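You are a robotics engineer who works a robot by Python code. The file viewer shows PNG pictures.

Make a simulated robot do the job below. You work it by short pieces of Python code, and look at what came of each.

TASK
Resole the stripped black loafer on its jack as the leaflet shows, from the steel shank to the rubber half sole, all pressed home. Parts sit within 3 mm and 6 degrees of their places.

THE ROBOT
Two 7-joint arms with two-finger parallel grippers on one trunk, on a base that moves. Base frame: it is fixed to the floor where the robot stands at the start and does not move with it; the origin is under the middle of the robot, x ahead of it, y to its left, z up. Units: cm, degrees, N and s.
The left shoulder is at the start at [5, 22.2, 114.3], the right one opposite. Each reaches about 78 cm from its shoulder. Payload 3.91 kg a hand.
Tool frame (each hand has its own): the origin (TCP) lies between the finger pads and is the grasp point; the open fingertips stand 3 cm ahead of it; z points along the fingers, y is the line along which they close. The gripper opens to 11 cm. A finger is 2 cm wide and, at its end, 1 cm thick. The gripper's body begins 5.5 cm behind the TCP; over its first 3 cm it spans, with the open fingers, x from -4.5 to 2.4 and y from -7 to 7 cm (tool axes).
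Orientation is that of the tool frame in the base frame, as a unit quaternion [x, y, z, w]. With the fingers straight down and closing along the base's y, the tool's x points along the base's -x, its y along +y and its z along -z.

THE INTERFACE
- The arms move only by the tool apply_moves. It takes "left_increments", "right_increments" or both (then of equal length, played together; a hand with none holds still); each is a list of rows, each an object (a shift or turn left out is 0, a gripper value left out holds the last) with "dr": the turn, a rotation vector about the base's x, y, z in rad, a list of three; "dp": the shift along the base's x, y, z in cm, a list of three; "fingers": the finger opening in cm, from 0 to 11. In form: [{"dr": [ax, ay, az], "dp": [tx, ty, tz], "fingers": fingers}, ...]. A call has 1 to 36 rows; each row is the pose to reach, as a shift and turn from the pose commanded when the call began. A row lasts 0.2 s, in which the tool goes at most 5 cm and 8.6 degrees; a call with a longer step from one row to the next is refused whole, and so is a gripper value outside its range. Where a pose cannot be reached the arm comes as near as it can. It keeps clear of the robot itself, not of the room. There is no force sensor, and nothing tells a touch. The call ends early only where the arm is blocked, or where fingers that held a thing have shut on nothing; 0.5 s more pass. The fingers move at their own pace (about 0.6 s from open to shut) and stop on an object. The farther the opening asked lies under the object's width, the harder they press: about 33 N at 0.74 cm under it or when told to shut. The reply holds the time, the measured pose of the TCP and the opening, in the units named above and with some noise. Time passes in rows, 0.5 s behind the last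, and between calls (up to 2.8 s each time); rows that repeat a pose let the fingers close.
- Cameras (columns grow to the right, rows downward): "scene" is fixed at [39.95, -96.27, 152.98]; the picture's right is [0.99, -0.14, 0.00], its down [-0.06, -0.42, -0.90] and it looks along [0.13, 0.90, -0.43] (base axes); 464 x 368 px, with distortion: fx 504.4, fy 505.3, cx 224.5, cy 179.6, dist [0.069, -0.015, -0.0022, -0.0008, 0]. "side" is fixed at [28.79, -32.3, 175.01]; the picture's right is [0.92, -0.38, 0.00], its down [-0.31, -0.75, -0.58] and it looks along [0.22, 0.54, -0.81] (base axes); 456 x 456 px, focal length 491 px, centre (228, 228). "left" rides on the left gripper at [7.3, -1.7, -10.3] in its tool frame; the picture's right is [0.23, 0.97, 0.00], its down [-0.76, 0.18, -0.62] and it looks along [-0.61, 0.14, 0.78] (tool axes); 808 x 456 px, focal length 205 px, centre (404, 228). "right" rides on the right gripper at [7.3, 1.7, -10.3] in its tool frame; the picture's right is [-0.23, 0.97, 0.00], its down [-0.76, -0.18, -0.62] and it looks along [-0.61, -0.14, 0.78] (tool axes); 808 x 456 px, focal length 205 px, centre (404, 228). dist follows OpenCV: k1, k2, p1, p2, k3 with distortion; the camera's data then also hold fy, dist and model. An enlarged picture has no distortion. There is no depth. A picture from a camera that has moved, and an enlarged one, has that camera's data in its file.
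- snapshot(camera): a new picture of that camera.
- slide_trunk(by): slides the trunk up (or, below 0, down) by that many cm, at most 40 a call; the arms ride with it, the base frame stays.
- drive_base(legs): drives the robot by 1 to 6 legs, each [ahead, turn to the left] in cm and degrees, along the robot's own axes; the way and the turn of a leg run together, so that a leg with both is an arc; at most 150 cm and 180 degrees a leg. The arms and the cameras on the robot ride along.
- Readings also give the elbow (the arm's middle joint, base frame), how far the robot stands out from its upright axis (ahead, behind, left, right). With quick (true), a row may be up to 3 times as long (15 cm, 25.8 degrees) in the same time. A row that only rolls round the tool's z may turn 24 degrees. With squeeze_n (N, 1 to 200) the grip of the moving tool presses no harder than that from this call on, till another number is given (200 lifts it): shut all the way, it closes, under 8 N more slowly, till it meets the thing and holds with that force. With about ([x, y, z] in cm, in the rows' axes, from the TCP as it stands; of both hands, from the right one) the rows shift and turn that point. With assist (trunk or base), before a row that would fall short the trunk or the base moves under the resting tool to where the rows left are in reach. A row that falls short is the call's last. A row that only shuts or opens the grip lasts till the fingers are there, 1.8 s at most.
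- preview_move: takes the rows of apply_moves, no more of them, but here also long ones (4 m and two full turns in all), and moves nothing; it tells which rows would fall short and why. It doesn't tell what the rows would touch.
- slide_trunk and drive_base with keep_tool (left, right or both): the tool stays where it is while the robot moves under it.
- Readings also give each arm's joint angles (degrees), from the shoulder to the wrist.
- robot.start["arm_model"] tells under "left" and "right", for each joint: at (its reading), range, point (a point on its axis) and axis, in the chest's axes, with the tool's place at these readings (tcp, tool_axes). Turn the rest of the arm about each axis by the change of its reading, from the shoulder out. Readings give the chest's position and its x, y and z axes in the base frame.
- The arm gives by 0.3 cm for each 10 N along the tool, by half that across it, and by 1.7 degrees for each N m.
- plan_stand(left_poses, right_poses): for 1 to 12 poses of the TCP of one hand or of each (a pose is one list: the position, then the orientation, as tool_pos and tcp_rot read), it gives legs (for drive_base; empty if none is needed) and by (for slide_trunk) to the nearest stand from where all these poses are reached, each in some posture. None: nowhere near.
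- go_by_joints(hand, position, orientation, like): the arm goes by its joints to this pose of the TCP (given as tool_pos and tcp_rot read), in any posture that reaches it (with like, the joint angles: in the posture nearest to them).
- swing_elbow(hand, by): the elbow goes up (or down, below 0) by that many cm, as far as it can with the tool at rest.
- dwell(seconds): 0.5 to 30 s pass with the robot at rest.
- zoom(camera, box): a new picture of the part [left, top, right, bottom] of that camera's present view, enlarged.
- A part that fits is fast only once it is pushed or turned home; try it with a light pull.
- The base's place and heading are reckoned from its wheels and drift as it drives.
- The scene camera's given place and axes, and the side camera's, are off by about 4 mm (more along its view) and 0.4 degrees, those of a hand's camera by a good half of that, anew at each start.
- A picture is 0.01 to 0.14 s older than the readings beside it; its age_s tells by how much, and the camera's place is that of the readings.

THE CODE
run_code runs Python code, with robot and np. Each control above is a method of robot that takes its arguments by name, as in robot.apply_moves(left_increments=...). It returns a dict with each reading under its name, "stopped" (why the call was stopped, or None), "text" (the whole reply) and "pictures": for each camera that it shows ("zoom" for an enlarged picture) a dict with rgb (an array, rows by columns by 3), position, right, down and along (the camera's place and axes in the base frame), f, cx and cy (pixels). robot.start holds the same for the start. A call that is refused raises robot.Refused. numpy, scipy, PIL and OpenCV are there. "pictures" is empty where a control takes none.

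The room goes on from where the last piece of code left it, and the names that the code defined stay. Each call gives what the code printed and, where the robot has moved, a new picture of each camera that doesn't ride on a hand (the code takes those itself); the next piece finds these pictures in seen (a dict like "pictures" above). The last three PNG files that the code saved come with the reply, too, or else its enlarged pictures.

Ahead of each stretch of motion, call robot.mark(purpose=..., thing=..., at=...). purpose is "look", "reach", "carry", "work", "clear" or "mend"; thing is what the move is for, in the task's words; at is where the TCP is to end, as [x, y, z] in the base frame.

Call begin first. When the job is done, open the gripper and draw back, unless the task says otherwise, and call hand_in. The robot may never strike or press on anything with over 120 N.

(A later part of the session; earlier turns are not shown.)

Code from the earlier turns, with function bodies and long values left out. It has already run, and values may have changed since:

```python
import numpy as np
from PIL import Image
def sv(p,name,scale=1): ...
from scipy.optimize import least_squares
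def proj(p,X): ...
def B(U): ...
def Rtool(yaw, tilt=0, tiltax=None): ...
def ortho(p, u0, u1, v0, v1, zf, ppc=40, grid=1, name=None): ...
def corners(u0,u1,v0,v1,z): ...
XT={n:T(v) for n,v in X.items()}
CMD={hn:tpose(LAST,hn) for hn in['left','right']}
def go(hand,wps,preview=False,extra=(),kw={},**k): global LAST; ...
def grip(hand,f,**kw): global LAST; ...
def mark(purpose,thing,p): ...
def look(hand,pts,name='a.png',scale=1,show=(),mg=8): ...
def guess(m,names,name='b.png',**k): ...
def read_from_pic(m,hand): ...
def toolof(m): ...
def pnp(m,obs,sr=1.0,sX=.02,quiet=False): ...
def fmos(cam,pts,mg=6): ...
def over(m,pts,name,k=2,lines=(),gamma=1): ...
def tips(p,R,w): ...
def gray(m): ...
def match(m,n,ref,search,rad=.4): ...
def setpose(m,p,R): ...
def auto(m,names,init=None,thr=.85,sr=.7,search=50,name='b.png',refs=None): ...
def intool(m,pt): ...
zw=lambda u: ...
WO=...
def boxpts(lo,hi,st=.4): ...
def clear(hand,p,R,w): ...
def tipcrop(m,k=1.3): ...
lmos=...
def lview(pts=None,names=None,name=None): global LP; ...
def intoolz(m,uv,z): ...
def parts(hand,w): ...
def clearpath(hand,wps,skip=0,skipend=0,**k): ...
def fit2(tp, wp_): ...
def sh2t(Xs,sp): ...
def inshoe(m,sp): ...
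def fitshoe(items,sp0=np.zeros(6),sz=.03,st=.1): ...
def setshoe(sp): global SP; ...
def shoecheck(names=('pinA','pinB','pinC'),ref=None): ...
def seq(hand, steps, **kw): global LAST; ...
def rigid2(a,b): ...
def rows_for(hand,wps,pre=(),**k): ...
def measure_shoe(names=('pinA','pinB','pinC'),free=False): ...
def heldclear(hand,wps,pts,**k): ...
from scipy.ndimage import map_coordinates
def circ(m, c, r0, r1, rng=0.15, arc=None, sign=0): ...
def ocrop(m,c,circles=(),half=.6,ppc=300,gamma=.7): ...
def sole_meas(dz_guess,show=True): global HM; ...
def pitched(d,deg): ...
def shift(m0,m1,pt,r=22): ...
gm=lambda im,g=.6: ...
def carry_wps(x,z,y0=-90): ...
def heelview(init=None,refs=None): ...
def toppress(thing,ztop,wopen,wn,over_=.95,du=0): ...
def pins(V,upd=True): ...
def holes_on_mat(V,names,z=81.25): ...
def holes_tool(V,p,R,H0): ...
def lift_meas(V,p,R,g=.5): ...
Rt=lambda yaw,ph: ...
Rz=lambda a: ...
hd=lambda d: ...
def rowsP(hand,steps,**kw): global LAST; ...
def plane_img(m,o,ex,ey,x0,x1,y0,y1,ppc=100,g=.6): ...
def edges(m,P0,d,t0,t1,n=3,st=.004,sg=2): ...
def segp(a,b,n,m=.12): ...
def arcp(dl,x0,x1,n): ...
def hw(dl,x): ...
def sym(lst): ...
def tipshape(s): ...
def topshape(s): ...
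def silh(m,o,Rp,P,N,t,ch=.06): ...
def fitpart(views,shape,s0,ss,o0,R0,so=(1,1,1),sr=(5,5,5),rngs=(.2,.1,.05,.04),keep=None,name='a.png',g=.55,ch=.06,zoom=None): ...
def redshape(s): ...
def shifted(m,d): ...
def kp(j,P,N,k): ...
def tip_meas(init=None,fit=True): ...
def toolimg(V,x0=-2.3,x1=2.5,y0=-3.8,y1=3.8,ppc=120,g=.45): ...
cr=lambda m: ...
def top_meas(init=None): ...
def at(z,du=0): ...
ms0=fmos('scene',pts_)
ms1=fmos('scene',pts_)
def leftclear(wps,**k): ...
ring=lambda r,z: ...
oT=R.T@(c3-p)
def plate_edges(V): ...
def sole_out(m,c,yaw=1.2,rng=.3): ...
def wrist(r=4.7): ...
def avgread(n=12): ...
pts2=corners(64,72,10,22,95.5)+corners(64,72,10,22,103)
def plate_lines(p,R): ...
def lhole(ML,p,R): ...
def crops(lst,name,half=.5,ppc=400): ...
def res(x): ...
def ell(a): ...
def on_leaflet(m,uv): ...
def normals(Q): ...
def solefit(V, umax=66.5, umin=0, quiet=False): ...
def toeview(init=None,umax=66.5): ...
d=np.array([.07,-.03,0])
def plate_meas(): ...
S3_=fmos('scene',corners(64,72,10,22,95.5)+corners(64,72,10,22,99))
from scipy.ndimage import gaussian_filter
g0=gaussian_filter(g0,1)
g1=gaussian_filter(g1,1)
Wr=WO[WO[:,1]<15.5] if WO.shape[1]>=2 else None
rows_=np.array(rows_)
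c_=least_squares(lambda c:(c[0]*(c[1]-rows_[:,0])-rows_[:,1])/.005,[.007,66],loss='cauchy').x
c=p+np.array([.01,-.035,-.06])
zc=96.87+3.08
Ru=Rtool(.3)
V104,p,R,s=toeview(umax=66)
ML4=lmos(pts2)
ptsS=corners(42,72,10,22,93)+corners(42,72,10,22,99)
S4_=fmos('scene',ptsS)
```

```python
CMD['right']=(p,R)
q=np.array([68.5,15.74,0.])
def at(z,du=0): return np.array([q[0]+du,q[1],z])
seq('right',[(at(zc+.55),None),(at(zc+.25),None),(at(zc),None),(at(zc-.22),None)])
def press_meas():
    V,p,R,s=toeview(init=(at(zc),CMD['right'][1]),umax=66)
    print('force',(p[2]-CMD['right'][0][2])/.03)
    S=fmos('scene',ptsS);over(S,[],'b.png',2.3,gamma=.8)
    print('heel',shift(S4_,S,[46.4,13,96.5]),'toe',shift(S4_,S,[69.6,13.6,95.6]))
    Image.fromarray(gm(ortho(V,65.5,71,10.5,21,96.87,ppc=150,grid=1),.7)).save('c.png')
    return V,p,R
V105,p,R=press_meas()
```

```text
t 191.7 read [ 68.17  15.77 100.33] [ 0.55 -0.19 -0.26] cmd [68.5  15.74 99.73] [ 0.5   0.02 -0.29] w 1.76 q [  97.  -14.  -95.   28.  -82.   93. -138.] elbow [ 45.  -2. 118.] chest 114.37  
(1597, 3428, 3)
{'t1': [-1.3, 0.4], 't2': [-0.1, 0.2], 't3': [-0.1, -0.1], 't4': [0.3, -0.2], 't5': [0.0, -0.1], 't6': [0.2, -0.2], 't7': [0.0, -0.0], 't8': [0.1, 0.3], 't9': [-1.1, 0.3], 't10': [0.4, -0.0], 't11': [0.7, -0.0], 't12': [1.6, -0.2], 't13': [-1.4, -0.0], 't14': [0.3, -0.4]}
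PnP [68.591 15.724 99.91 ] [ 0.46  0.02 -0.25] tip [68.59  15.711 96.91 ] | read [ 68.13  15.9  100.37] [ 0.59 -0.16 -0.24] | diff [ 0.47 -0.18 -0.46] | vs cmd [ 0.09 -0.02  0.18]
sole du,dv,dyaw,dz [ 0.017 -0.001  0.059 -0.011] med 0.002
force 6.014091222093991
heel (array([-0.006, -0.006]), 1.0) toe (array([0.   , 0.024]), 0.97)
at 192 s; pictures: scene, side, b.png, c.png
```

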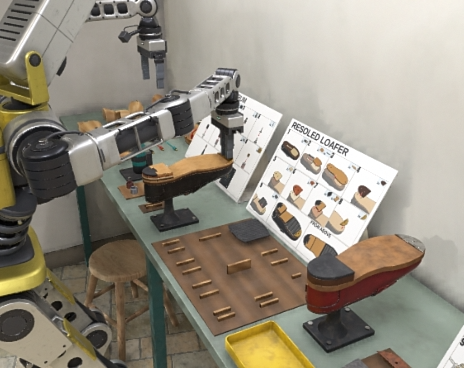

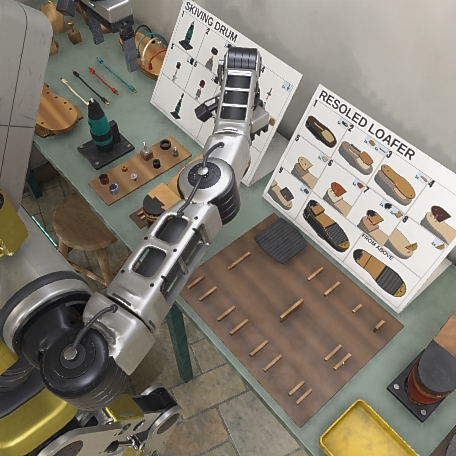

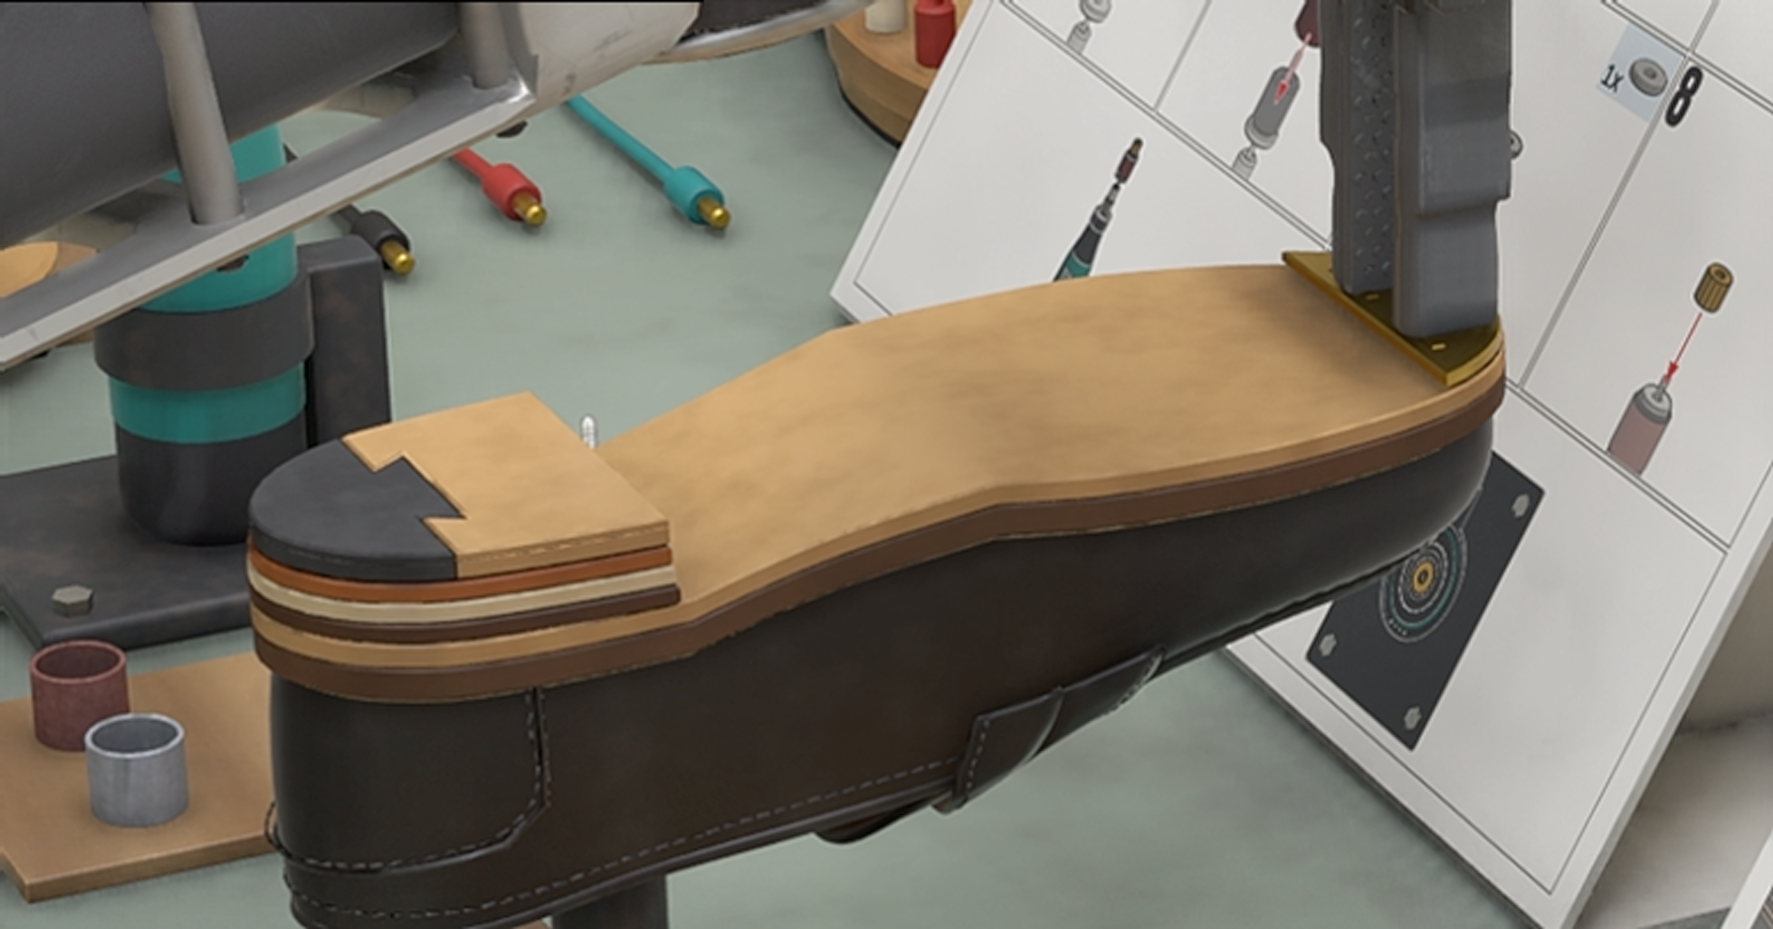

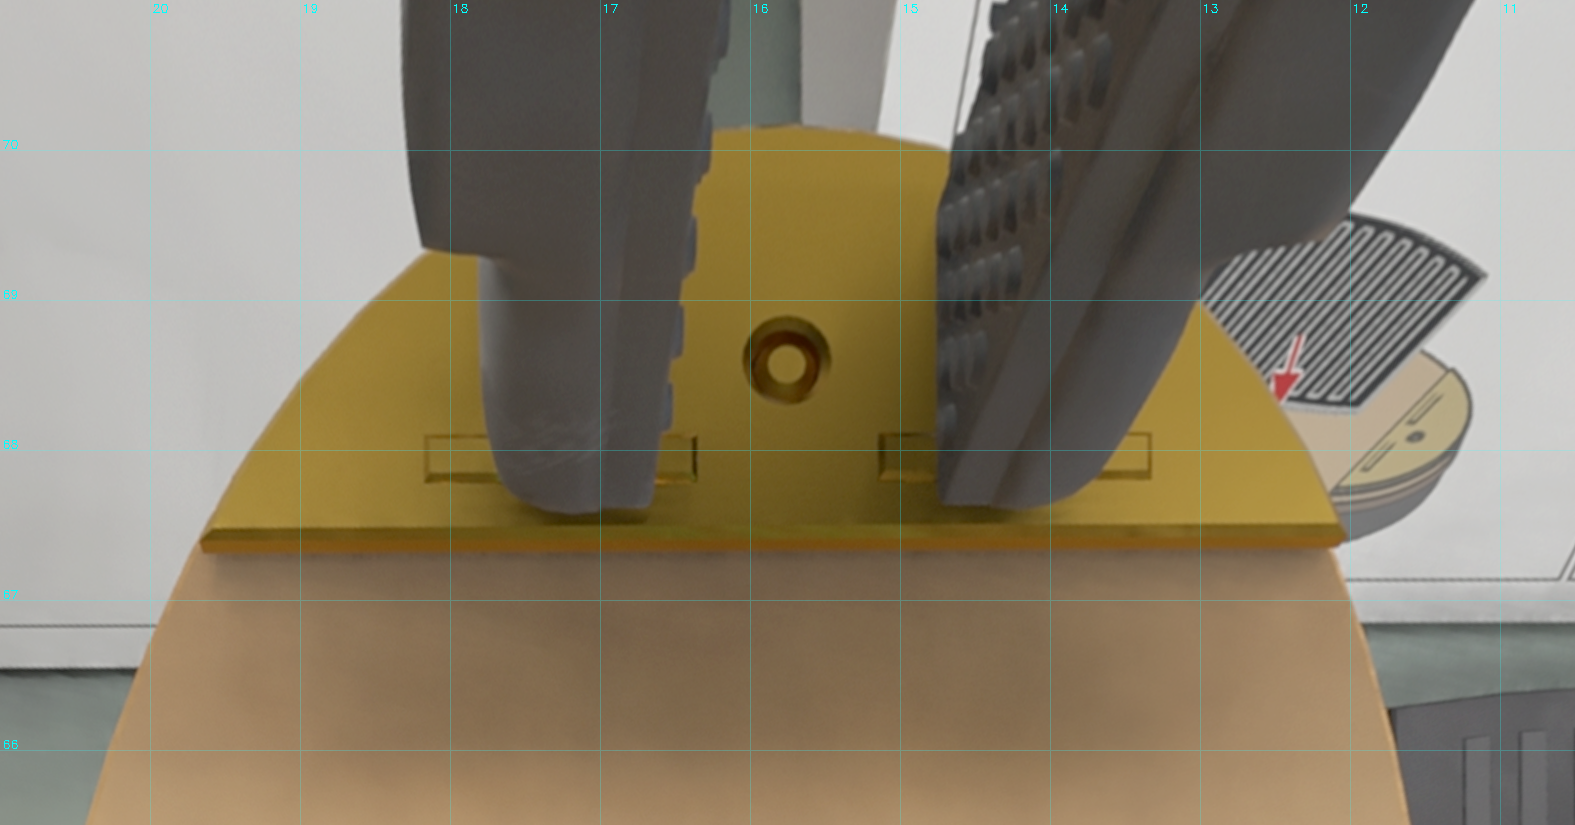

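```python
seq('right',[(at(zc-.42),None),(at(zc-.62),None)])
V106,p,R=press_meas()
```

```text
t 192.3 read [ 68.16  15.79 100.32] [ 0.55 -0.21 -0.15] cmd [68.5  15.74 99.33] [ 0.5   0.02 -0.29] w 1.73 q [  97.  -14.  -95.   27.  -82.   93. -138.] elbow [ 46.  -2. 118.] chest 114.45  
(1598, 3434, 3)
{'t1': [-1.0, 0.3], 't2': [-0.2, 0.2], 't3': [-0.0, 0.0], 't4': [0.4, -0.3], 't5': [0.1, -0.1], 't6': [0.2, -0.3], 't7': [0.0, -0.0], 't8': [0.0, 0.1], 't9': [-1.2, 0.2], 't10': [0.3, 0.1], 't11': [0.7, -0.0], 't12': [1.5, -0.2], 't13': [-1.3, 0.0], 't14': [0.3, -0.4]}
PnP [68.582 15.731 99.875] [ 0.43 -0.03 -0.17] tip [68.584 15.723 96.875] | read [ 68.12  15.91 100.36] [ 0.54 -0.19 -0.18] | diff [ 0.46 -0.18 -0.49] | vs cmd [ 0.08 -0.01  0.55]
sole du,dv,dyaw,dz [ 0.014  0.003  0.08  -0.014] med 0.002
force 18.169764625395622
heel (array([-0.006, -0.011]), 1.0) toe (array([0.  , 0.03]), 0.96)
at 192 s; pictures: scene, side, b.png, c.png
```

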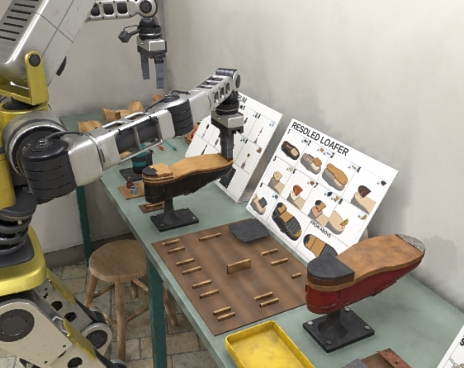

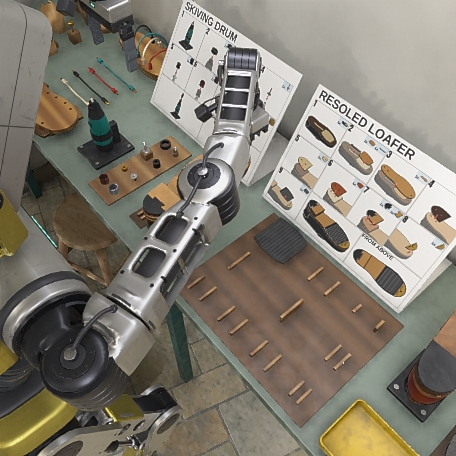

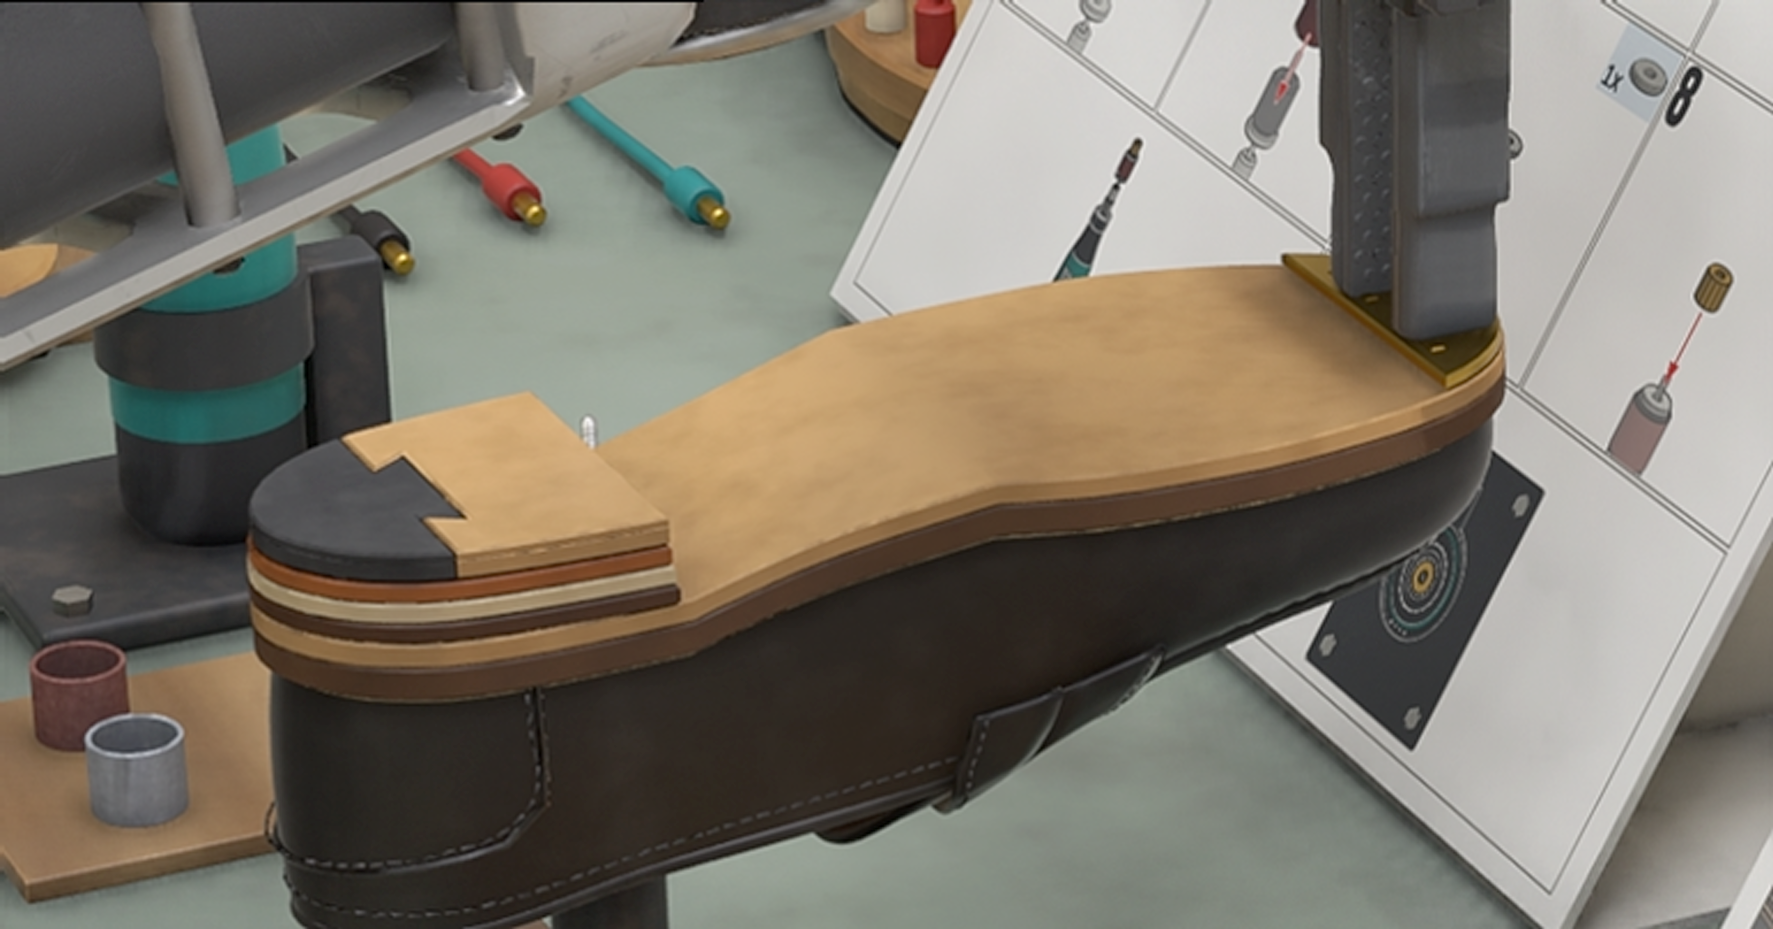

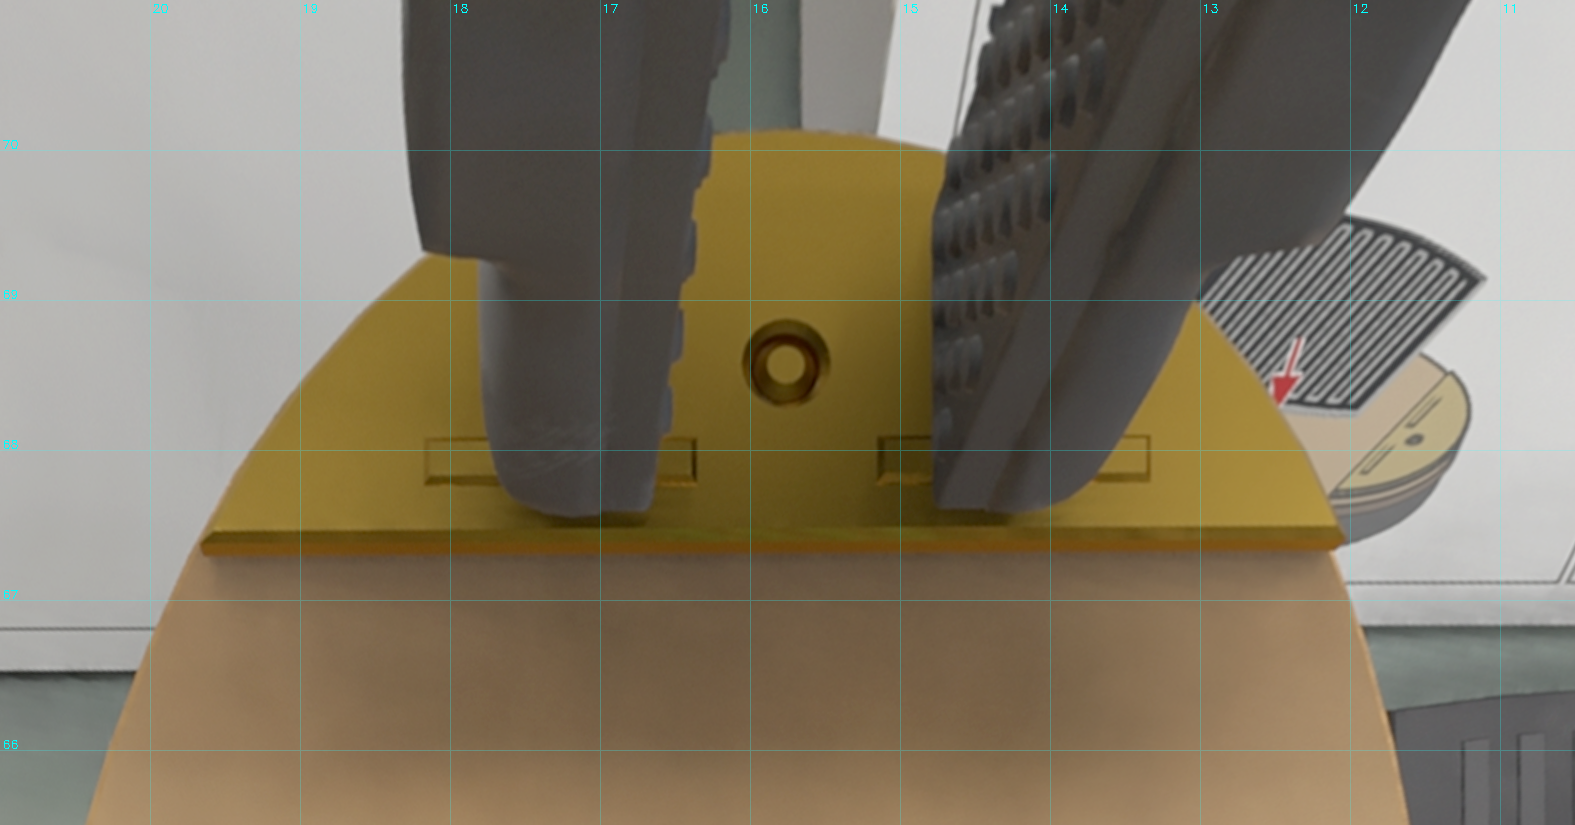

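```python
g_=lambda z,f=1:np.array([68.5-.5*f,15.74+.09*f,z])
seq('right',[(at(zc-.87),None),(at(zc-1.1),None)])
V107,p,R=press_meas()
mark('work','brass toe plate',g_(99.9))
seq('right',[(at(zc-.55),None),(at(zc+.05),None),(g_(zc+.4,.3),None),(g_(zc+.45,.7),8.4),(g_(zc+.1),None),(g_(99.76),None)])
V108,p,R,s=toeview(umax=66)
ML8=lmos(pts2);S8_=fmos('scene',ptsS)
sv(dict(rgb=gm(ML8['rgb'],.8)),'a.png',2);over(S8_,[],'b.png',2.3,gamma=.8)
Image.fromarray(gm(ortho(V108,65.5,71,10.5,21,96.85,ppc=150,grid=1),.7)).save('c.png')
```

```text
t 193.0 read [ 68.15  15.79 100.31] [ 0.41 -0.3  -0.28] cmd [68.5  15.74 98.85] [ 0.5   0.02 -0.29] w 1.73 q [  97.  -14.  -95.   28.  -82.   93. -138.] elbow [ 46.  -3. 118.] chest 114.45  
(1599, 3446, 3)
{'t1': [-1.1, 0.3], 't2': [-0.2, 0.1], 't3': [-0.1, -0.2], 't4': [0.3, -0.3], 't5': [0.0, 0.0], 't6': [0.5, -0.1], 't7': [-0.0, -0.0], 't8': [0.2, 0.1], 't9': [-1.4, 0.2], 't10': [0.2, 0.1], 't11': [0.6, 0.0], 't12': [1.4, -0.0], 't13': [-1.3, 0.1], 't14': [0.4, -0.4]}
PnP [68.584 15.734 99.867] [ 0.42 -0.19 -0.14] tip [68.594 15.726 96.867] | read [ 68.15  15.87 100.3 ] [ 0.46 -0.45 -0.14] | diff [ 0.43 -0.13 -0.43] | vs cmd [ 0.08 -0.01  1.02]
sole du,dv,dyaw,dz [ 0.018  0.007  0.083 -0.013] med 0.002
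force 33.9099146024599
heel (array([ 0.   , -0.017]), 1.0) toe (array([0.  , 0.03]), 0.96)
t 194.4 read [ 67.74  15.95 100.07] [ 0.53 -0.06 -0.36] cmd [68.   15.83 99.76] [ 0.5   0.02 -0.29] w 8.42 q [  97.  -13.  -95.   32.  -82.   93. -135.] elbow [ 46.  -3. 118.] chest 114.43  
(1636, 3380, 3)
{'t1': [-1.0, 0.1], 't2': [-0.2, 0.3], 't3': [0.1, -0.1], 't4': [0.3, -0.4], 't5': [0.0, 0.0], 't6': [0.3, -0.2], 't7': [-0.1, -0.2], 't8': [0.2, -0.1], 't9': [-1.6, -0.4], 't10': [0.3, -0.1], 't11': [0.4, 0.5], 't12': [1.1, 0.4], 't13': [-0.9, 0.5], 't14': [0.4, -0.3]}
PnP [68.057 15.892 99.8  ] [ 0.47  0.03 -0.28] tip [68.055 15.877 96.8  ] | read [ 67.69  15.99 100.25] [ 0.4  -0.12 -0.29] | diff [ 0.37 -0.09 -0.45] | vs cmd [0.06 0.06 0.04]
sole du,dv,dyaw,dz [ 0.01   0.007  0.068 -0.019] med 0.002
at 194 s; pictures: scene, side, a.png, b.png, c.png
```

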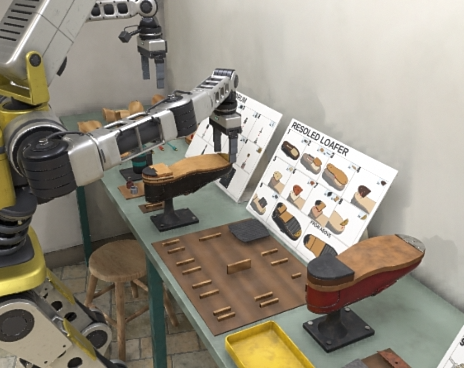

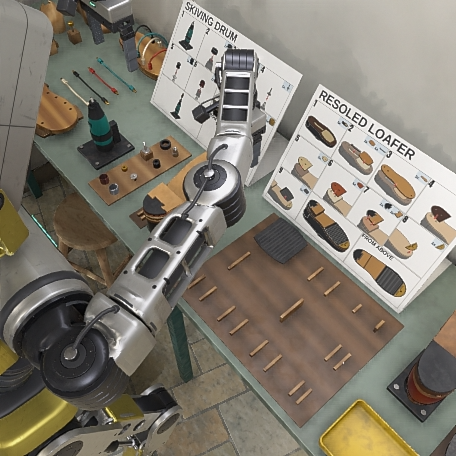

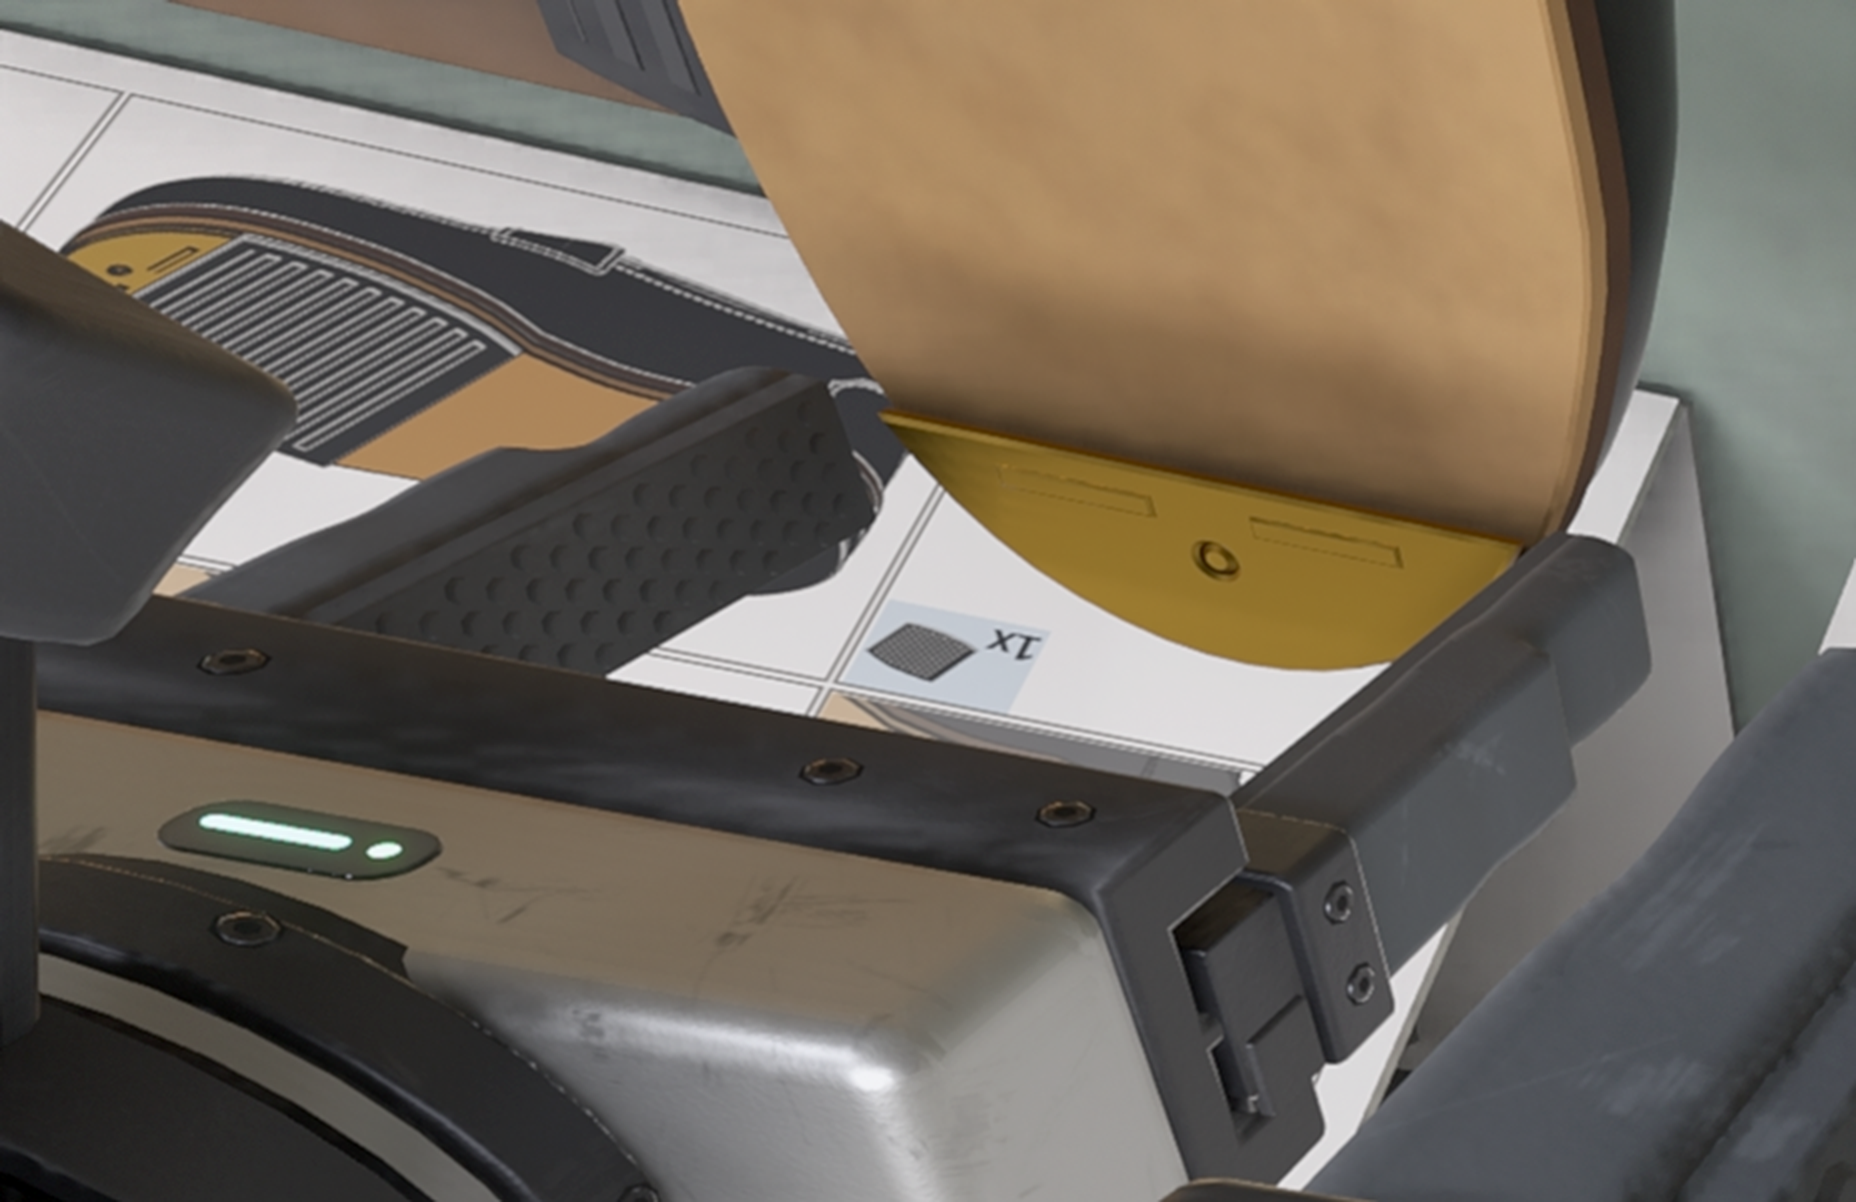

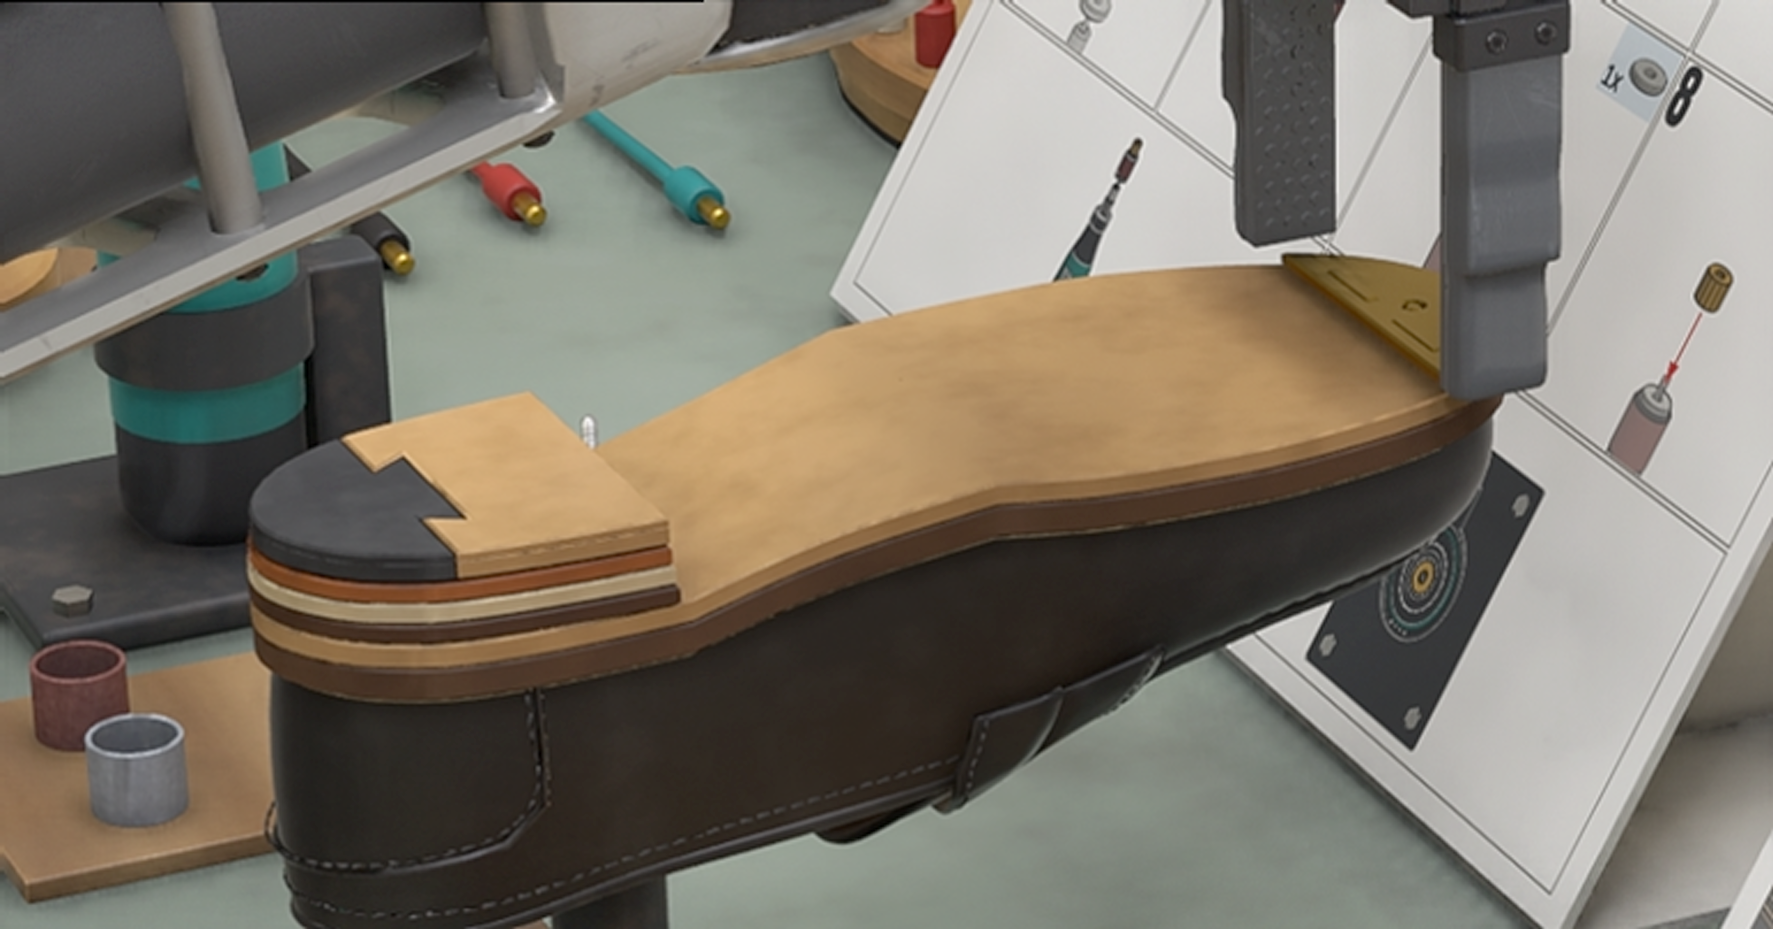

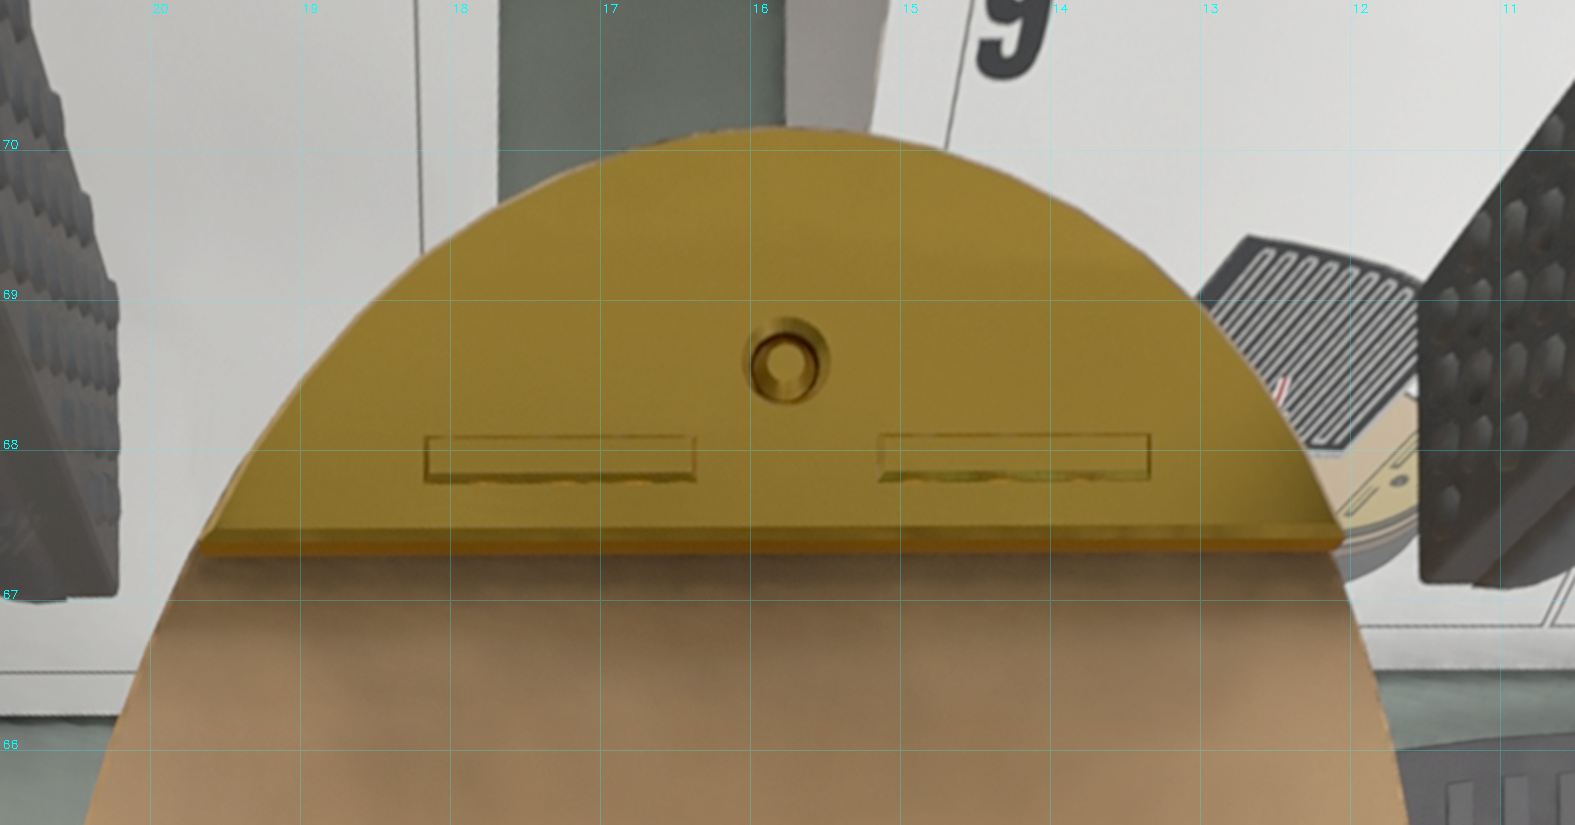

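```python
CMD['right']=(p,R)
c=p+np.array([-.05,-.02,-.14])
seq('right',[(c,8.0),(c,0),(c+[0,0,.13],None),(c+[0,0,.27],None)],squeeze_n=1)
V109,p,R,s=toeview(umax=66)
ML9=lmos(pts2);S9_=fmos('scene',ptsS)
print('left: hole',shift(ML8,ML9,[68.56,15.76,96.85]),'corner',shift(ML8,ML9,[67.5,13.5,96.85],15),'sole edge',shift(ML8,ML9,[65.3,11.4,96.57],15))
print('scene: heel',shift(S8_,S9_,[46.4,13,96.5]),'kink',shift(S8_,S9_,[57.3,11.9,96.2]),'strap',shift(S8_,S9_,[59,11,91.5]),'hole',shift(S8_,S9_,[68.56,15.9,96.85],9))
sv(dict(rgb=gm(ML9['rgb'],.8)),'a.png',2);over(S9_,[],'b.png',2.3,gamma=.8)
Image.fromarray(gm(ortho(V109,65.5,71,10.5,21,96.85,ppc=150,grid=1),.7)).save('c.png')
```

```text
t 197.1 read [ 67.56  15.92 100.34] [ 0.55 -0.23 -0.04] cmd [68.01 15.87 99.93] [ 0.47  0.03 -0.28] w 6.07 q [  97.  -12.  -94.   33.  -81.   92. -134.] elbow [ 46.  -3. 117.] chest 114.44 STOP stopped in row 4 (right hand): the held thing left the tool; the commanded pose is now the measured one
clock: 197.1
left_tool_pos: [40.15, 55.56, 117.2]
left_tcp_rot: [-0.168, 0.986, 0.0, 0.0]
left_width: 11.02
left_joint angles: [-32.9, 135.6, 47.5, 87.7, 126.9, -95.2, 30.0]
left_elbow: [11.93, 59.1, 132.55]
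right_tool_pos: [59.12, 36.37, 100.34]
right_tcp_rot: [-0.164, 0.986, 0.0, 0.002]
right_width: 6.07
right_joint angles: [97.0, -11.8, -94.4, 33.3, -81.4, 92.3, -134.5]
right_elbow: [44.85, 11.37, 117.45]
right joints allow a turn about the tool's z of: [310.0, -30.0]
trunk travel left (down, up): [-38.6, 9.7]
robot x, y, heading: [9.08, 13.2, 19.3]
stands out: [60.1, 29.3, 49.4, 29.3]
chest position: [8.52, 13.62, 114.44]
chest axes: [[0.9437, 0.3309, 0.0002], [-0.3309, 0.9437, 0.0], [-0.0002, 0.0, 1.0]]
stopped in row 4 (right hand): the held thing left the tool; the commanded pose is now the measured one
Traceback (most recent call last):
  File "code178", line 3, in <module>
    seq('right',[(c,8.0),(c,0),(c+[0,0,.13],None),(c+[0,0,.27],None)],squeeze_n=1)
    ~~~^^^^^^^^^^^^^^^^^^^^^^^^^^^^^^^^^^^^^^^^^^^^^^^^^^^^^^^^^^^^^^^^^^^^^^^^^^^
  File "code55", line 20, in seq
    if r['stopped']: print(r['text']);CMD[hand]=tpose(r,hand);raise RuntimeError('stopped')
                                                              ^^^^^^^^^^^^^^^^^^^^^^^^^^^^^
RuntimeError: stopped
at 197 s; pictures: scene, side
```

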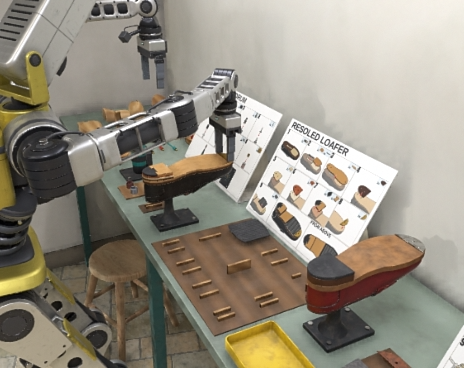

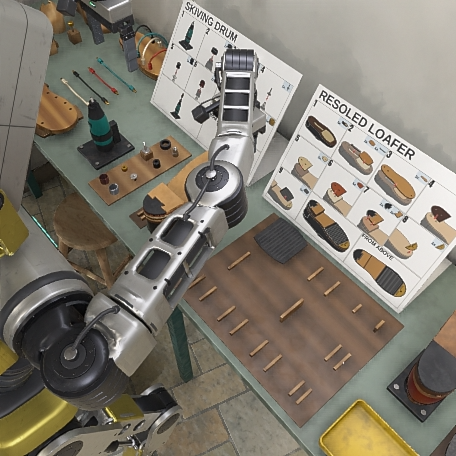

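```python
CMD['right']=(np.array([68.0,15.87,99.9]),CMD['right'][1])
V109,p,R,s=toeview(umax=66);CMD['right']=(p,R)
ML9=lmos(pts2);S9_=fmos('scene',ptsS)
print('left: hole',shift(ML8,ML9,[68.56,15.76,96.85]),'corner',shift(ML8,ML9,[67.9,15.1,96.85],15),'sole edge',shift(ML8,ML9,[65.3,11.4,96.57],15))
print('scene: heel',shift(S8_,S9_,[46.4,13,96.5]),'kink',shift(S8_,S9_,[57.3,11.9,96.2]),'strap',shift(S8_,S9_,[59,11,91.5]),'hole',shift(S8_,S9_,[68.56,15.9,96.85],9))
sv(dict(rgb=gm(ML9['rgb'],.8)),'a.png',2);over(S9_,[],'b.png',2.3,gamma=.8)
Image.fromarray(gm(ortho(V109,65.5,71,10.5,21,96.85,ppc=150,grid=1),.7)).save('c.png')
```

```text
(1630, 3253, 3)
{'t1': [-0.7, -0.0], 't2': [-0.3, 0.3], 't3': [-0.1, -0.1], 't4': [0.4, -0.4], 't5': [0.0, -0.0], 't6': [0.1, -0.1], 't7': [0.2, -0.2], 't8': [0.3, -0.1], 't9': [-1.6, -0.4], 't10': [0.3, -0.0], 't11': [0.3, 0.6], 't12': [1.0, 0.5], 't13': [-1.1, 0.6], 't14': [0.4, -0.3]}
PnP [67.935 15.898 99.875] [ 0.54 -0.07  0.01] tip [67.939 15.899 96.875] | read [ 67.56  15.92 100.39] [ 0.66 -0.22 -0.03] | diff [ 0.38 -0.02 -0.51] | vs cmd [-0.06  0.03 -0.02]
sole du,dv,dyaw,dz [ 0.009  0.007  0.077 -0.024] med 0.002
left: hole (array([-0.28 , -0.039]), 0.31) corner (array([ 0.28 , -0.232]), 0.42) sole edge (array([-0.005,  0.009]), 1.0)
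scene: heel (array([-0.006,  0.   ]), 1.0) kink (array([0., 0.]), 1.0) strap (array([0., 0.]), 1.0) hole (array([0.386, 0.307]), 0.27)
at 201 s; pictures: a.png, b.png, c.png
```

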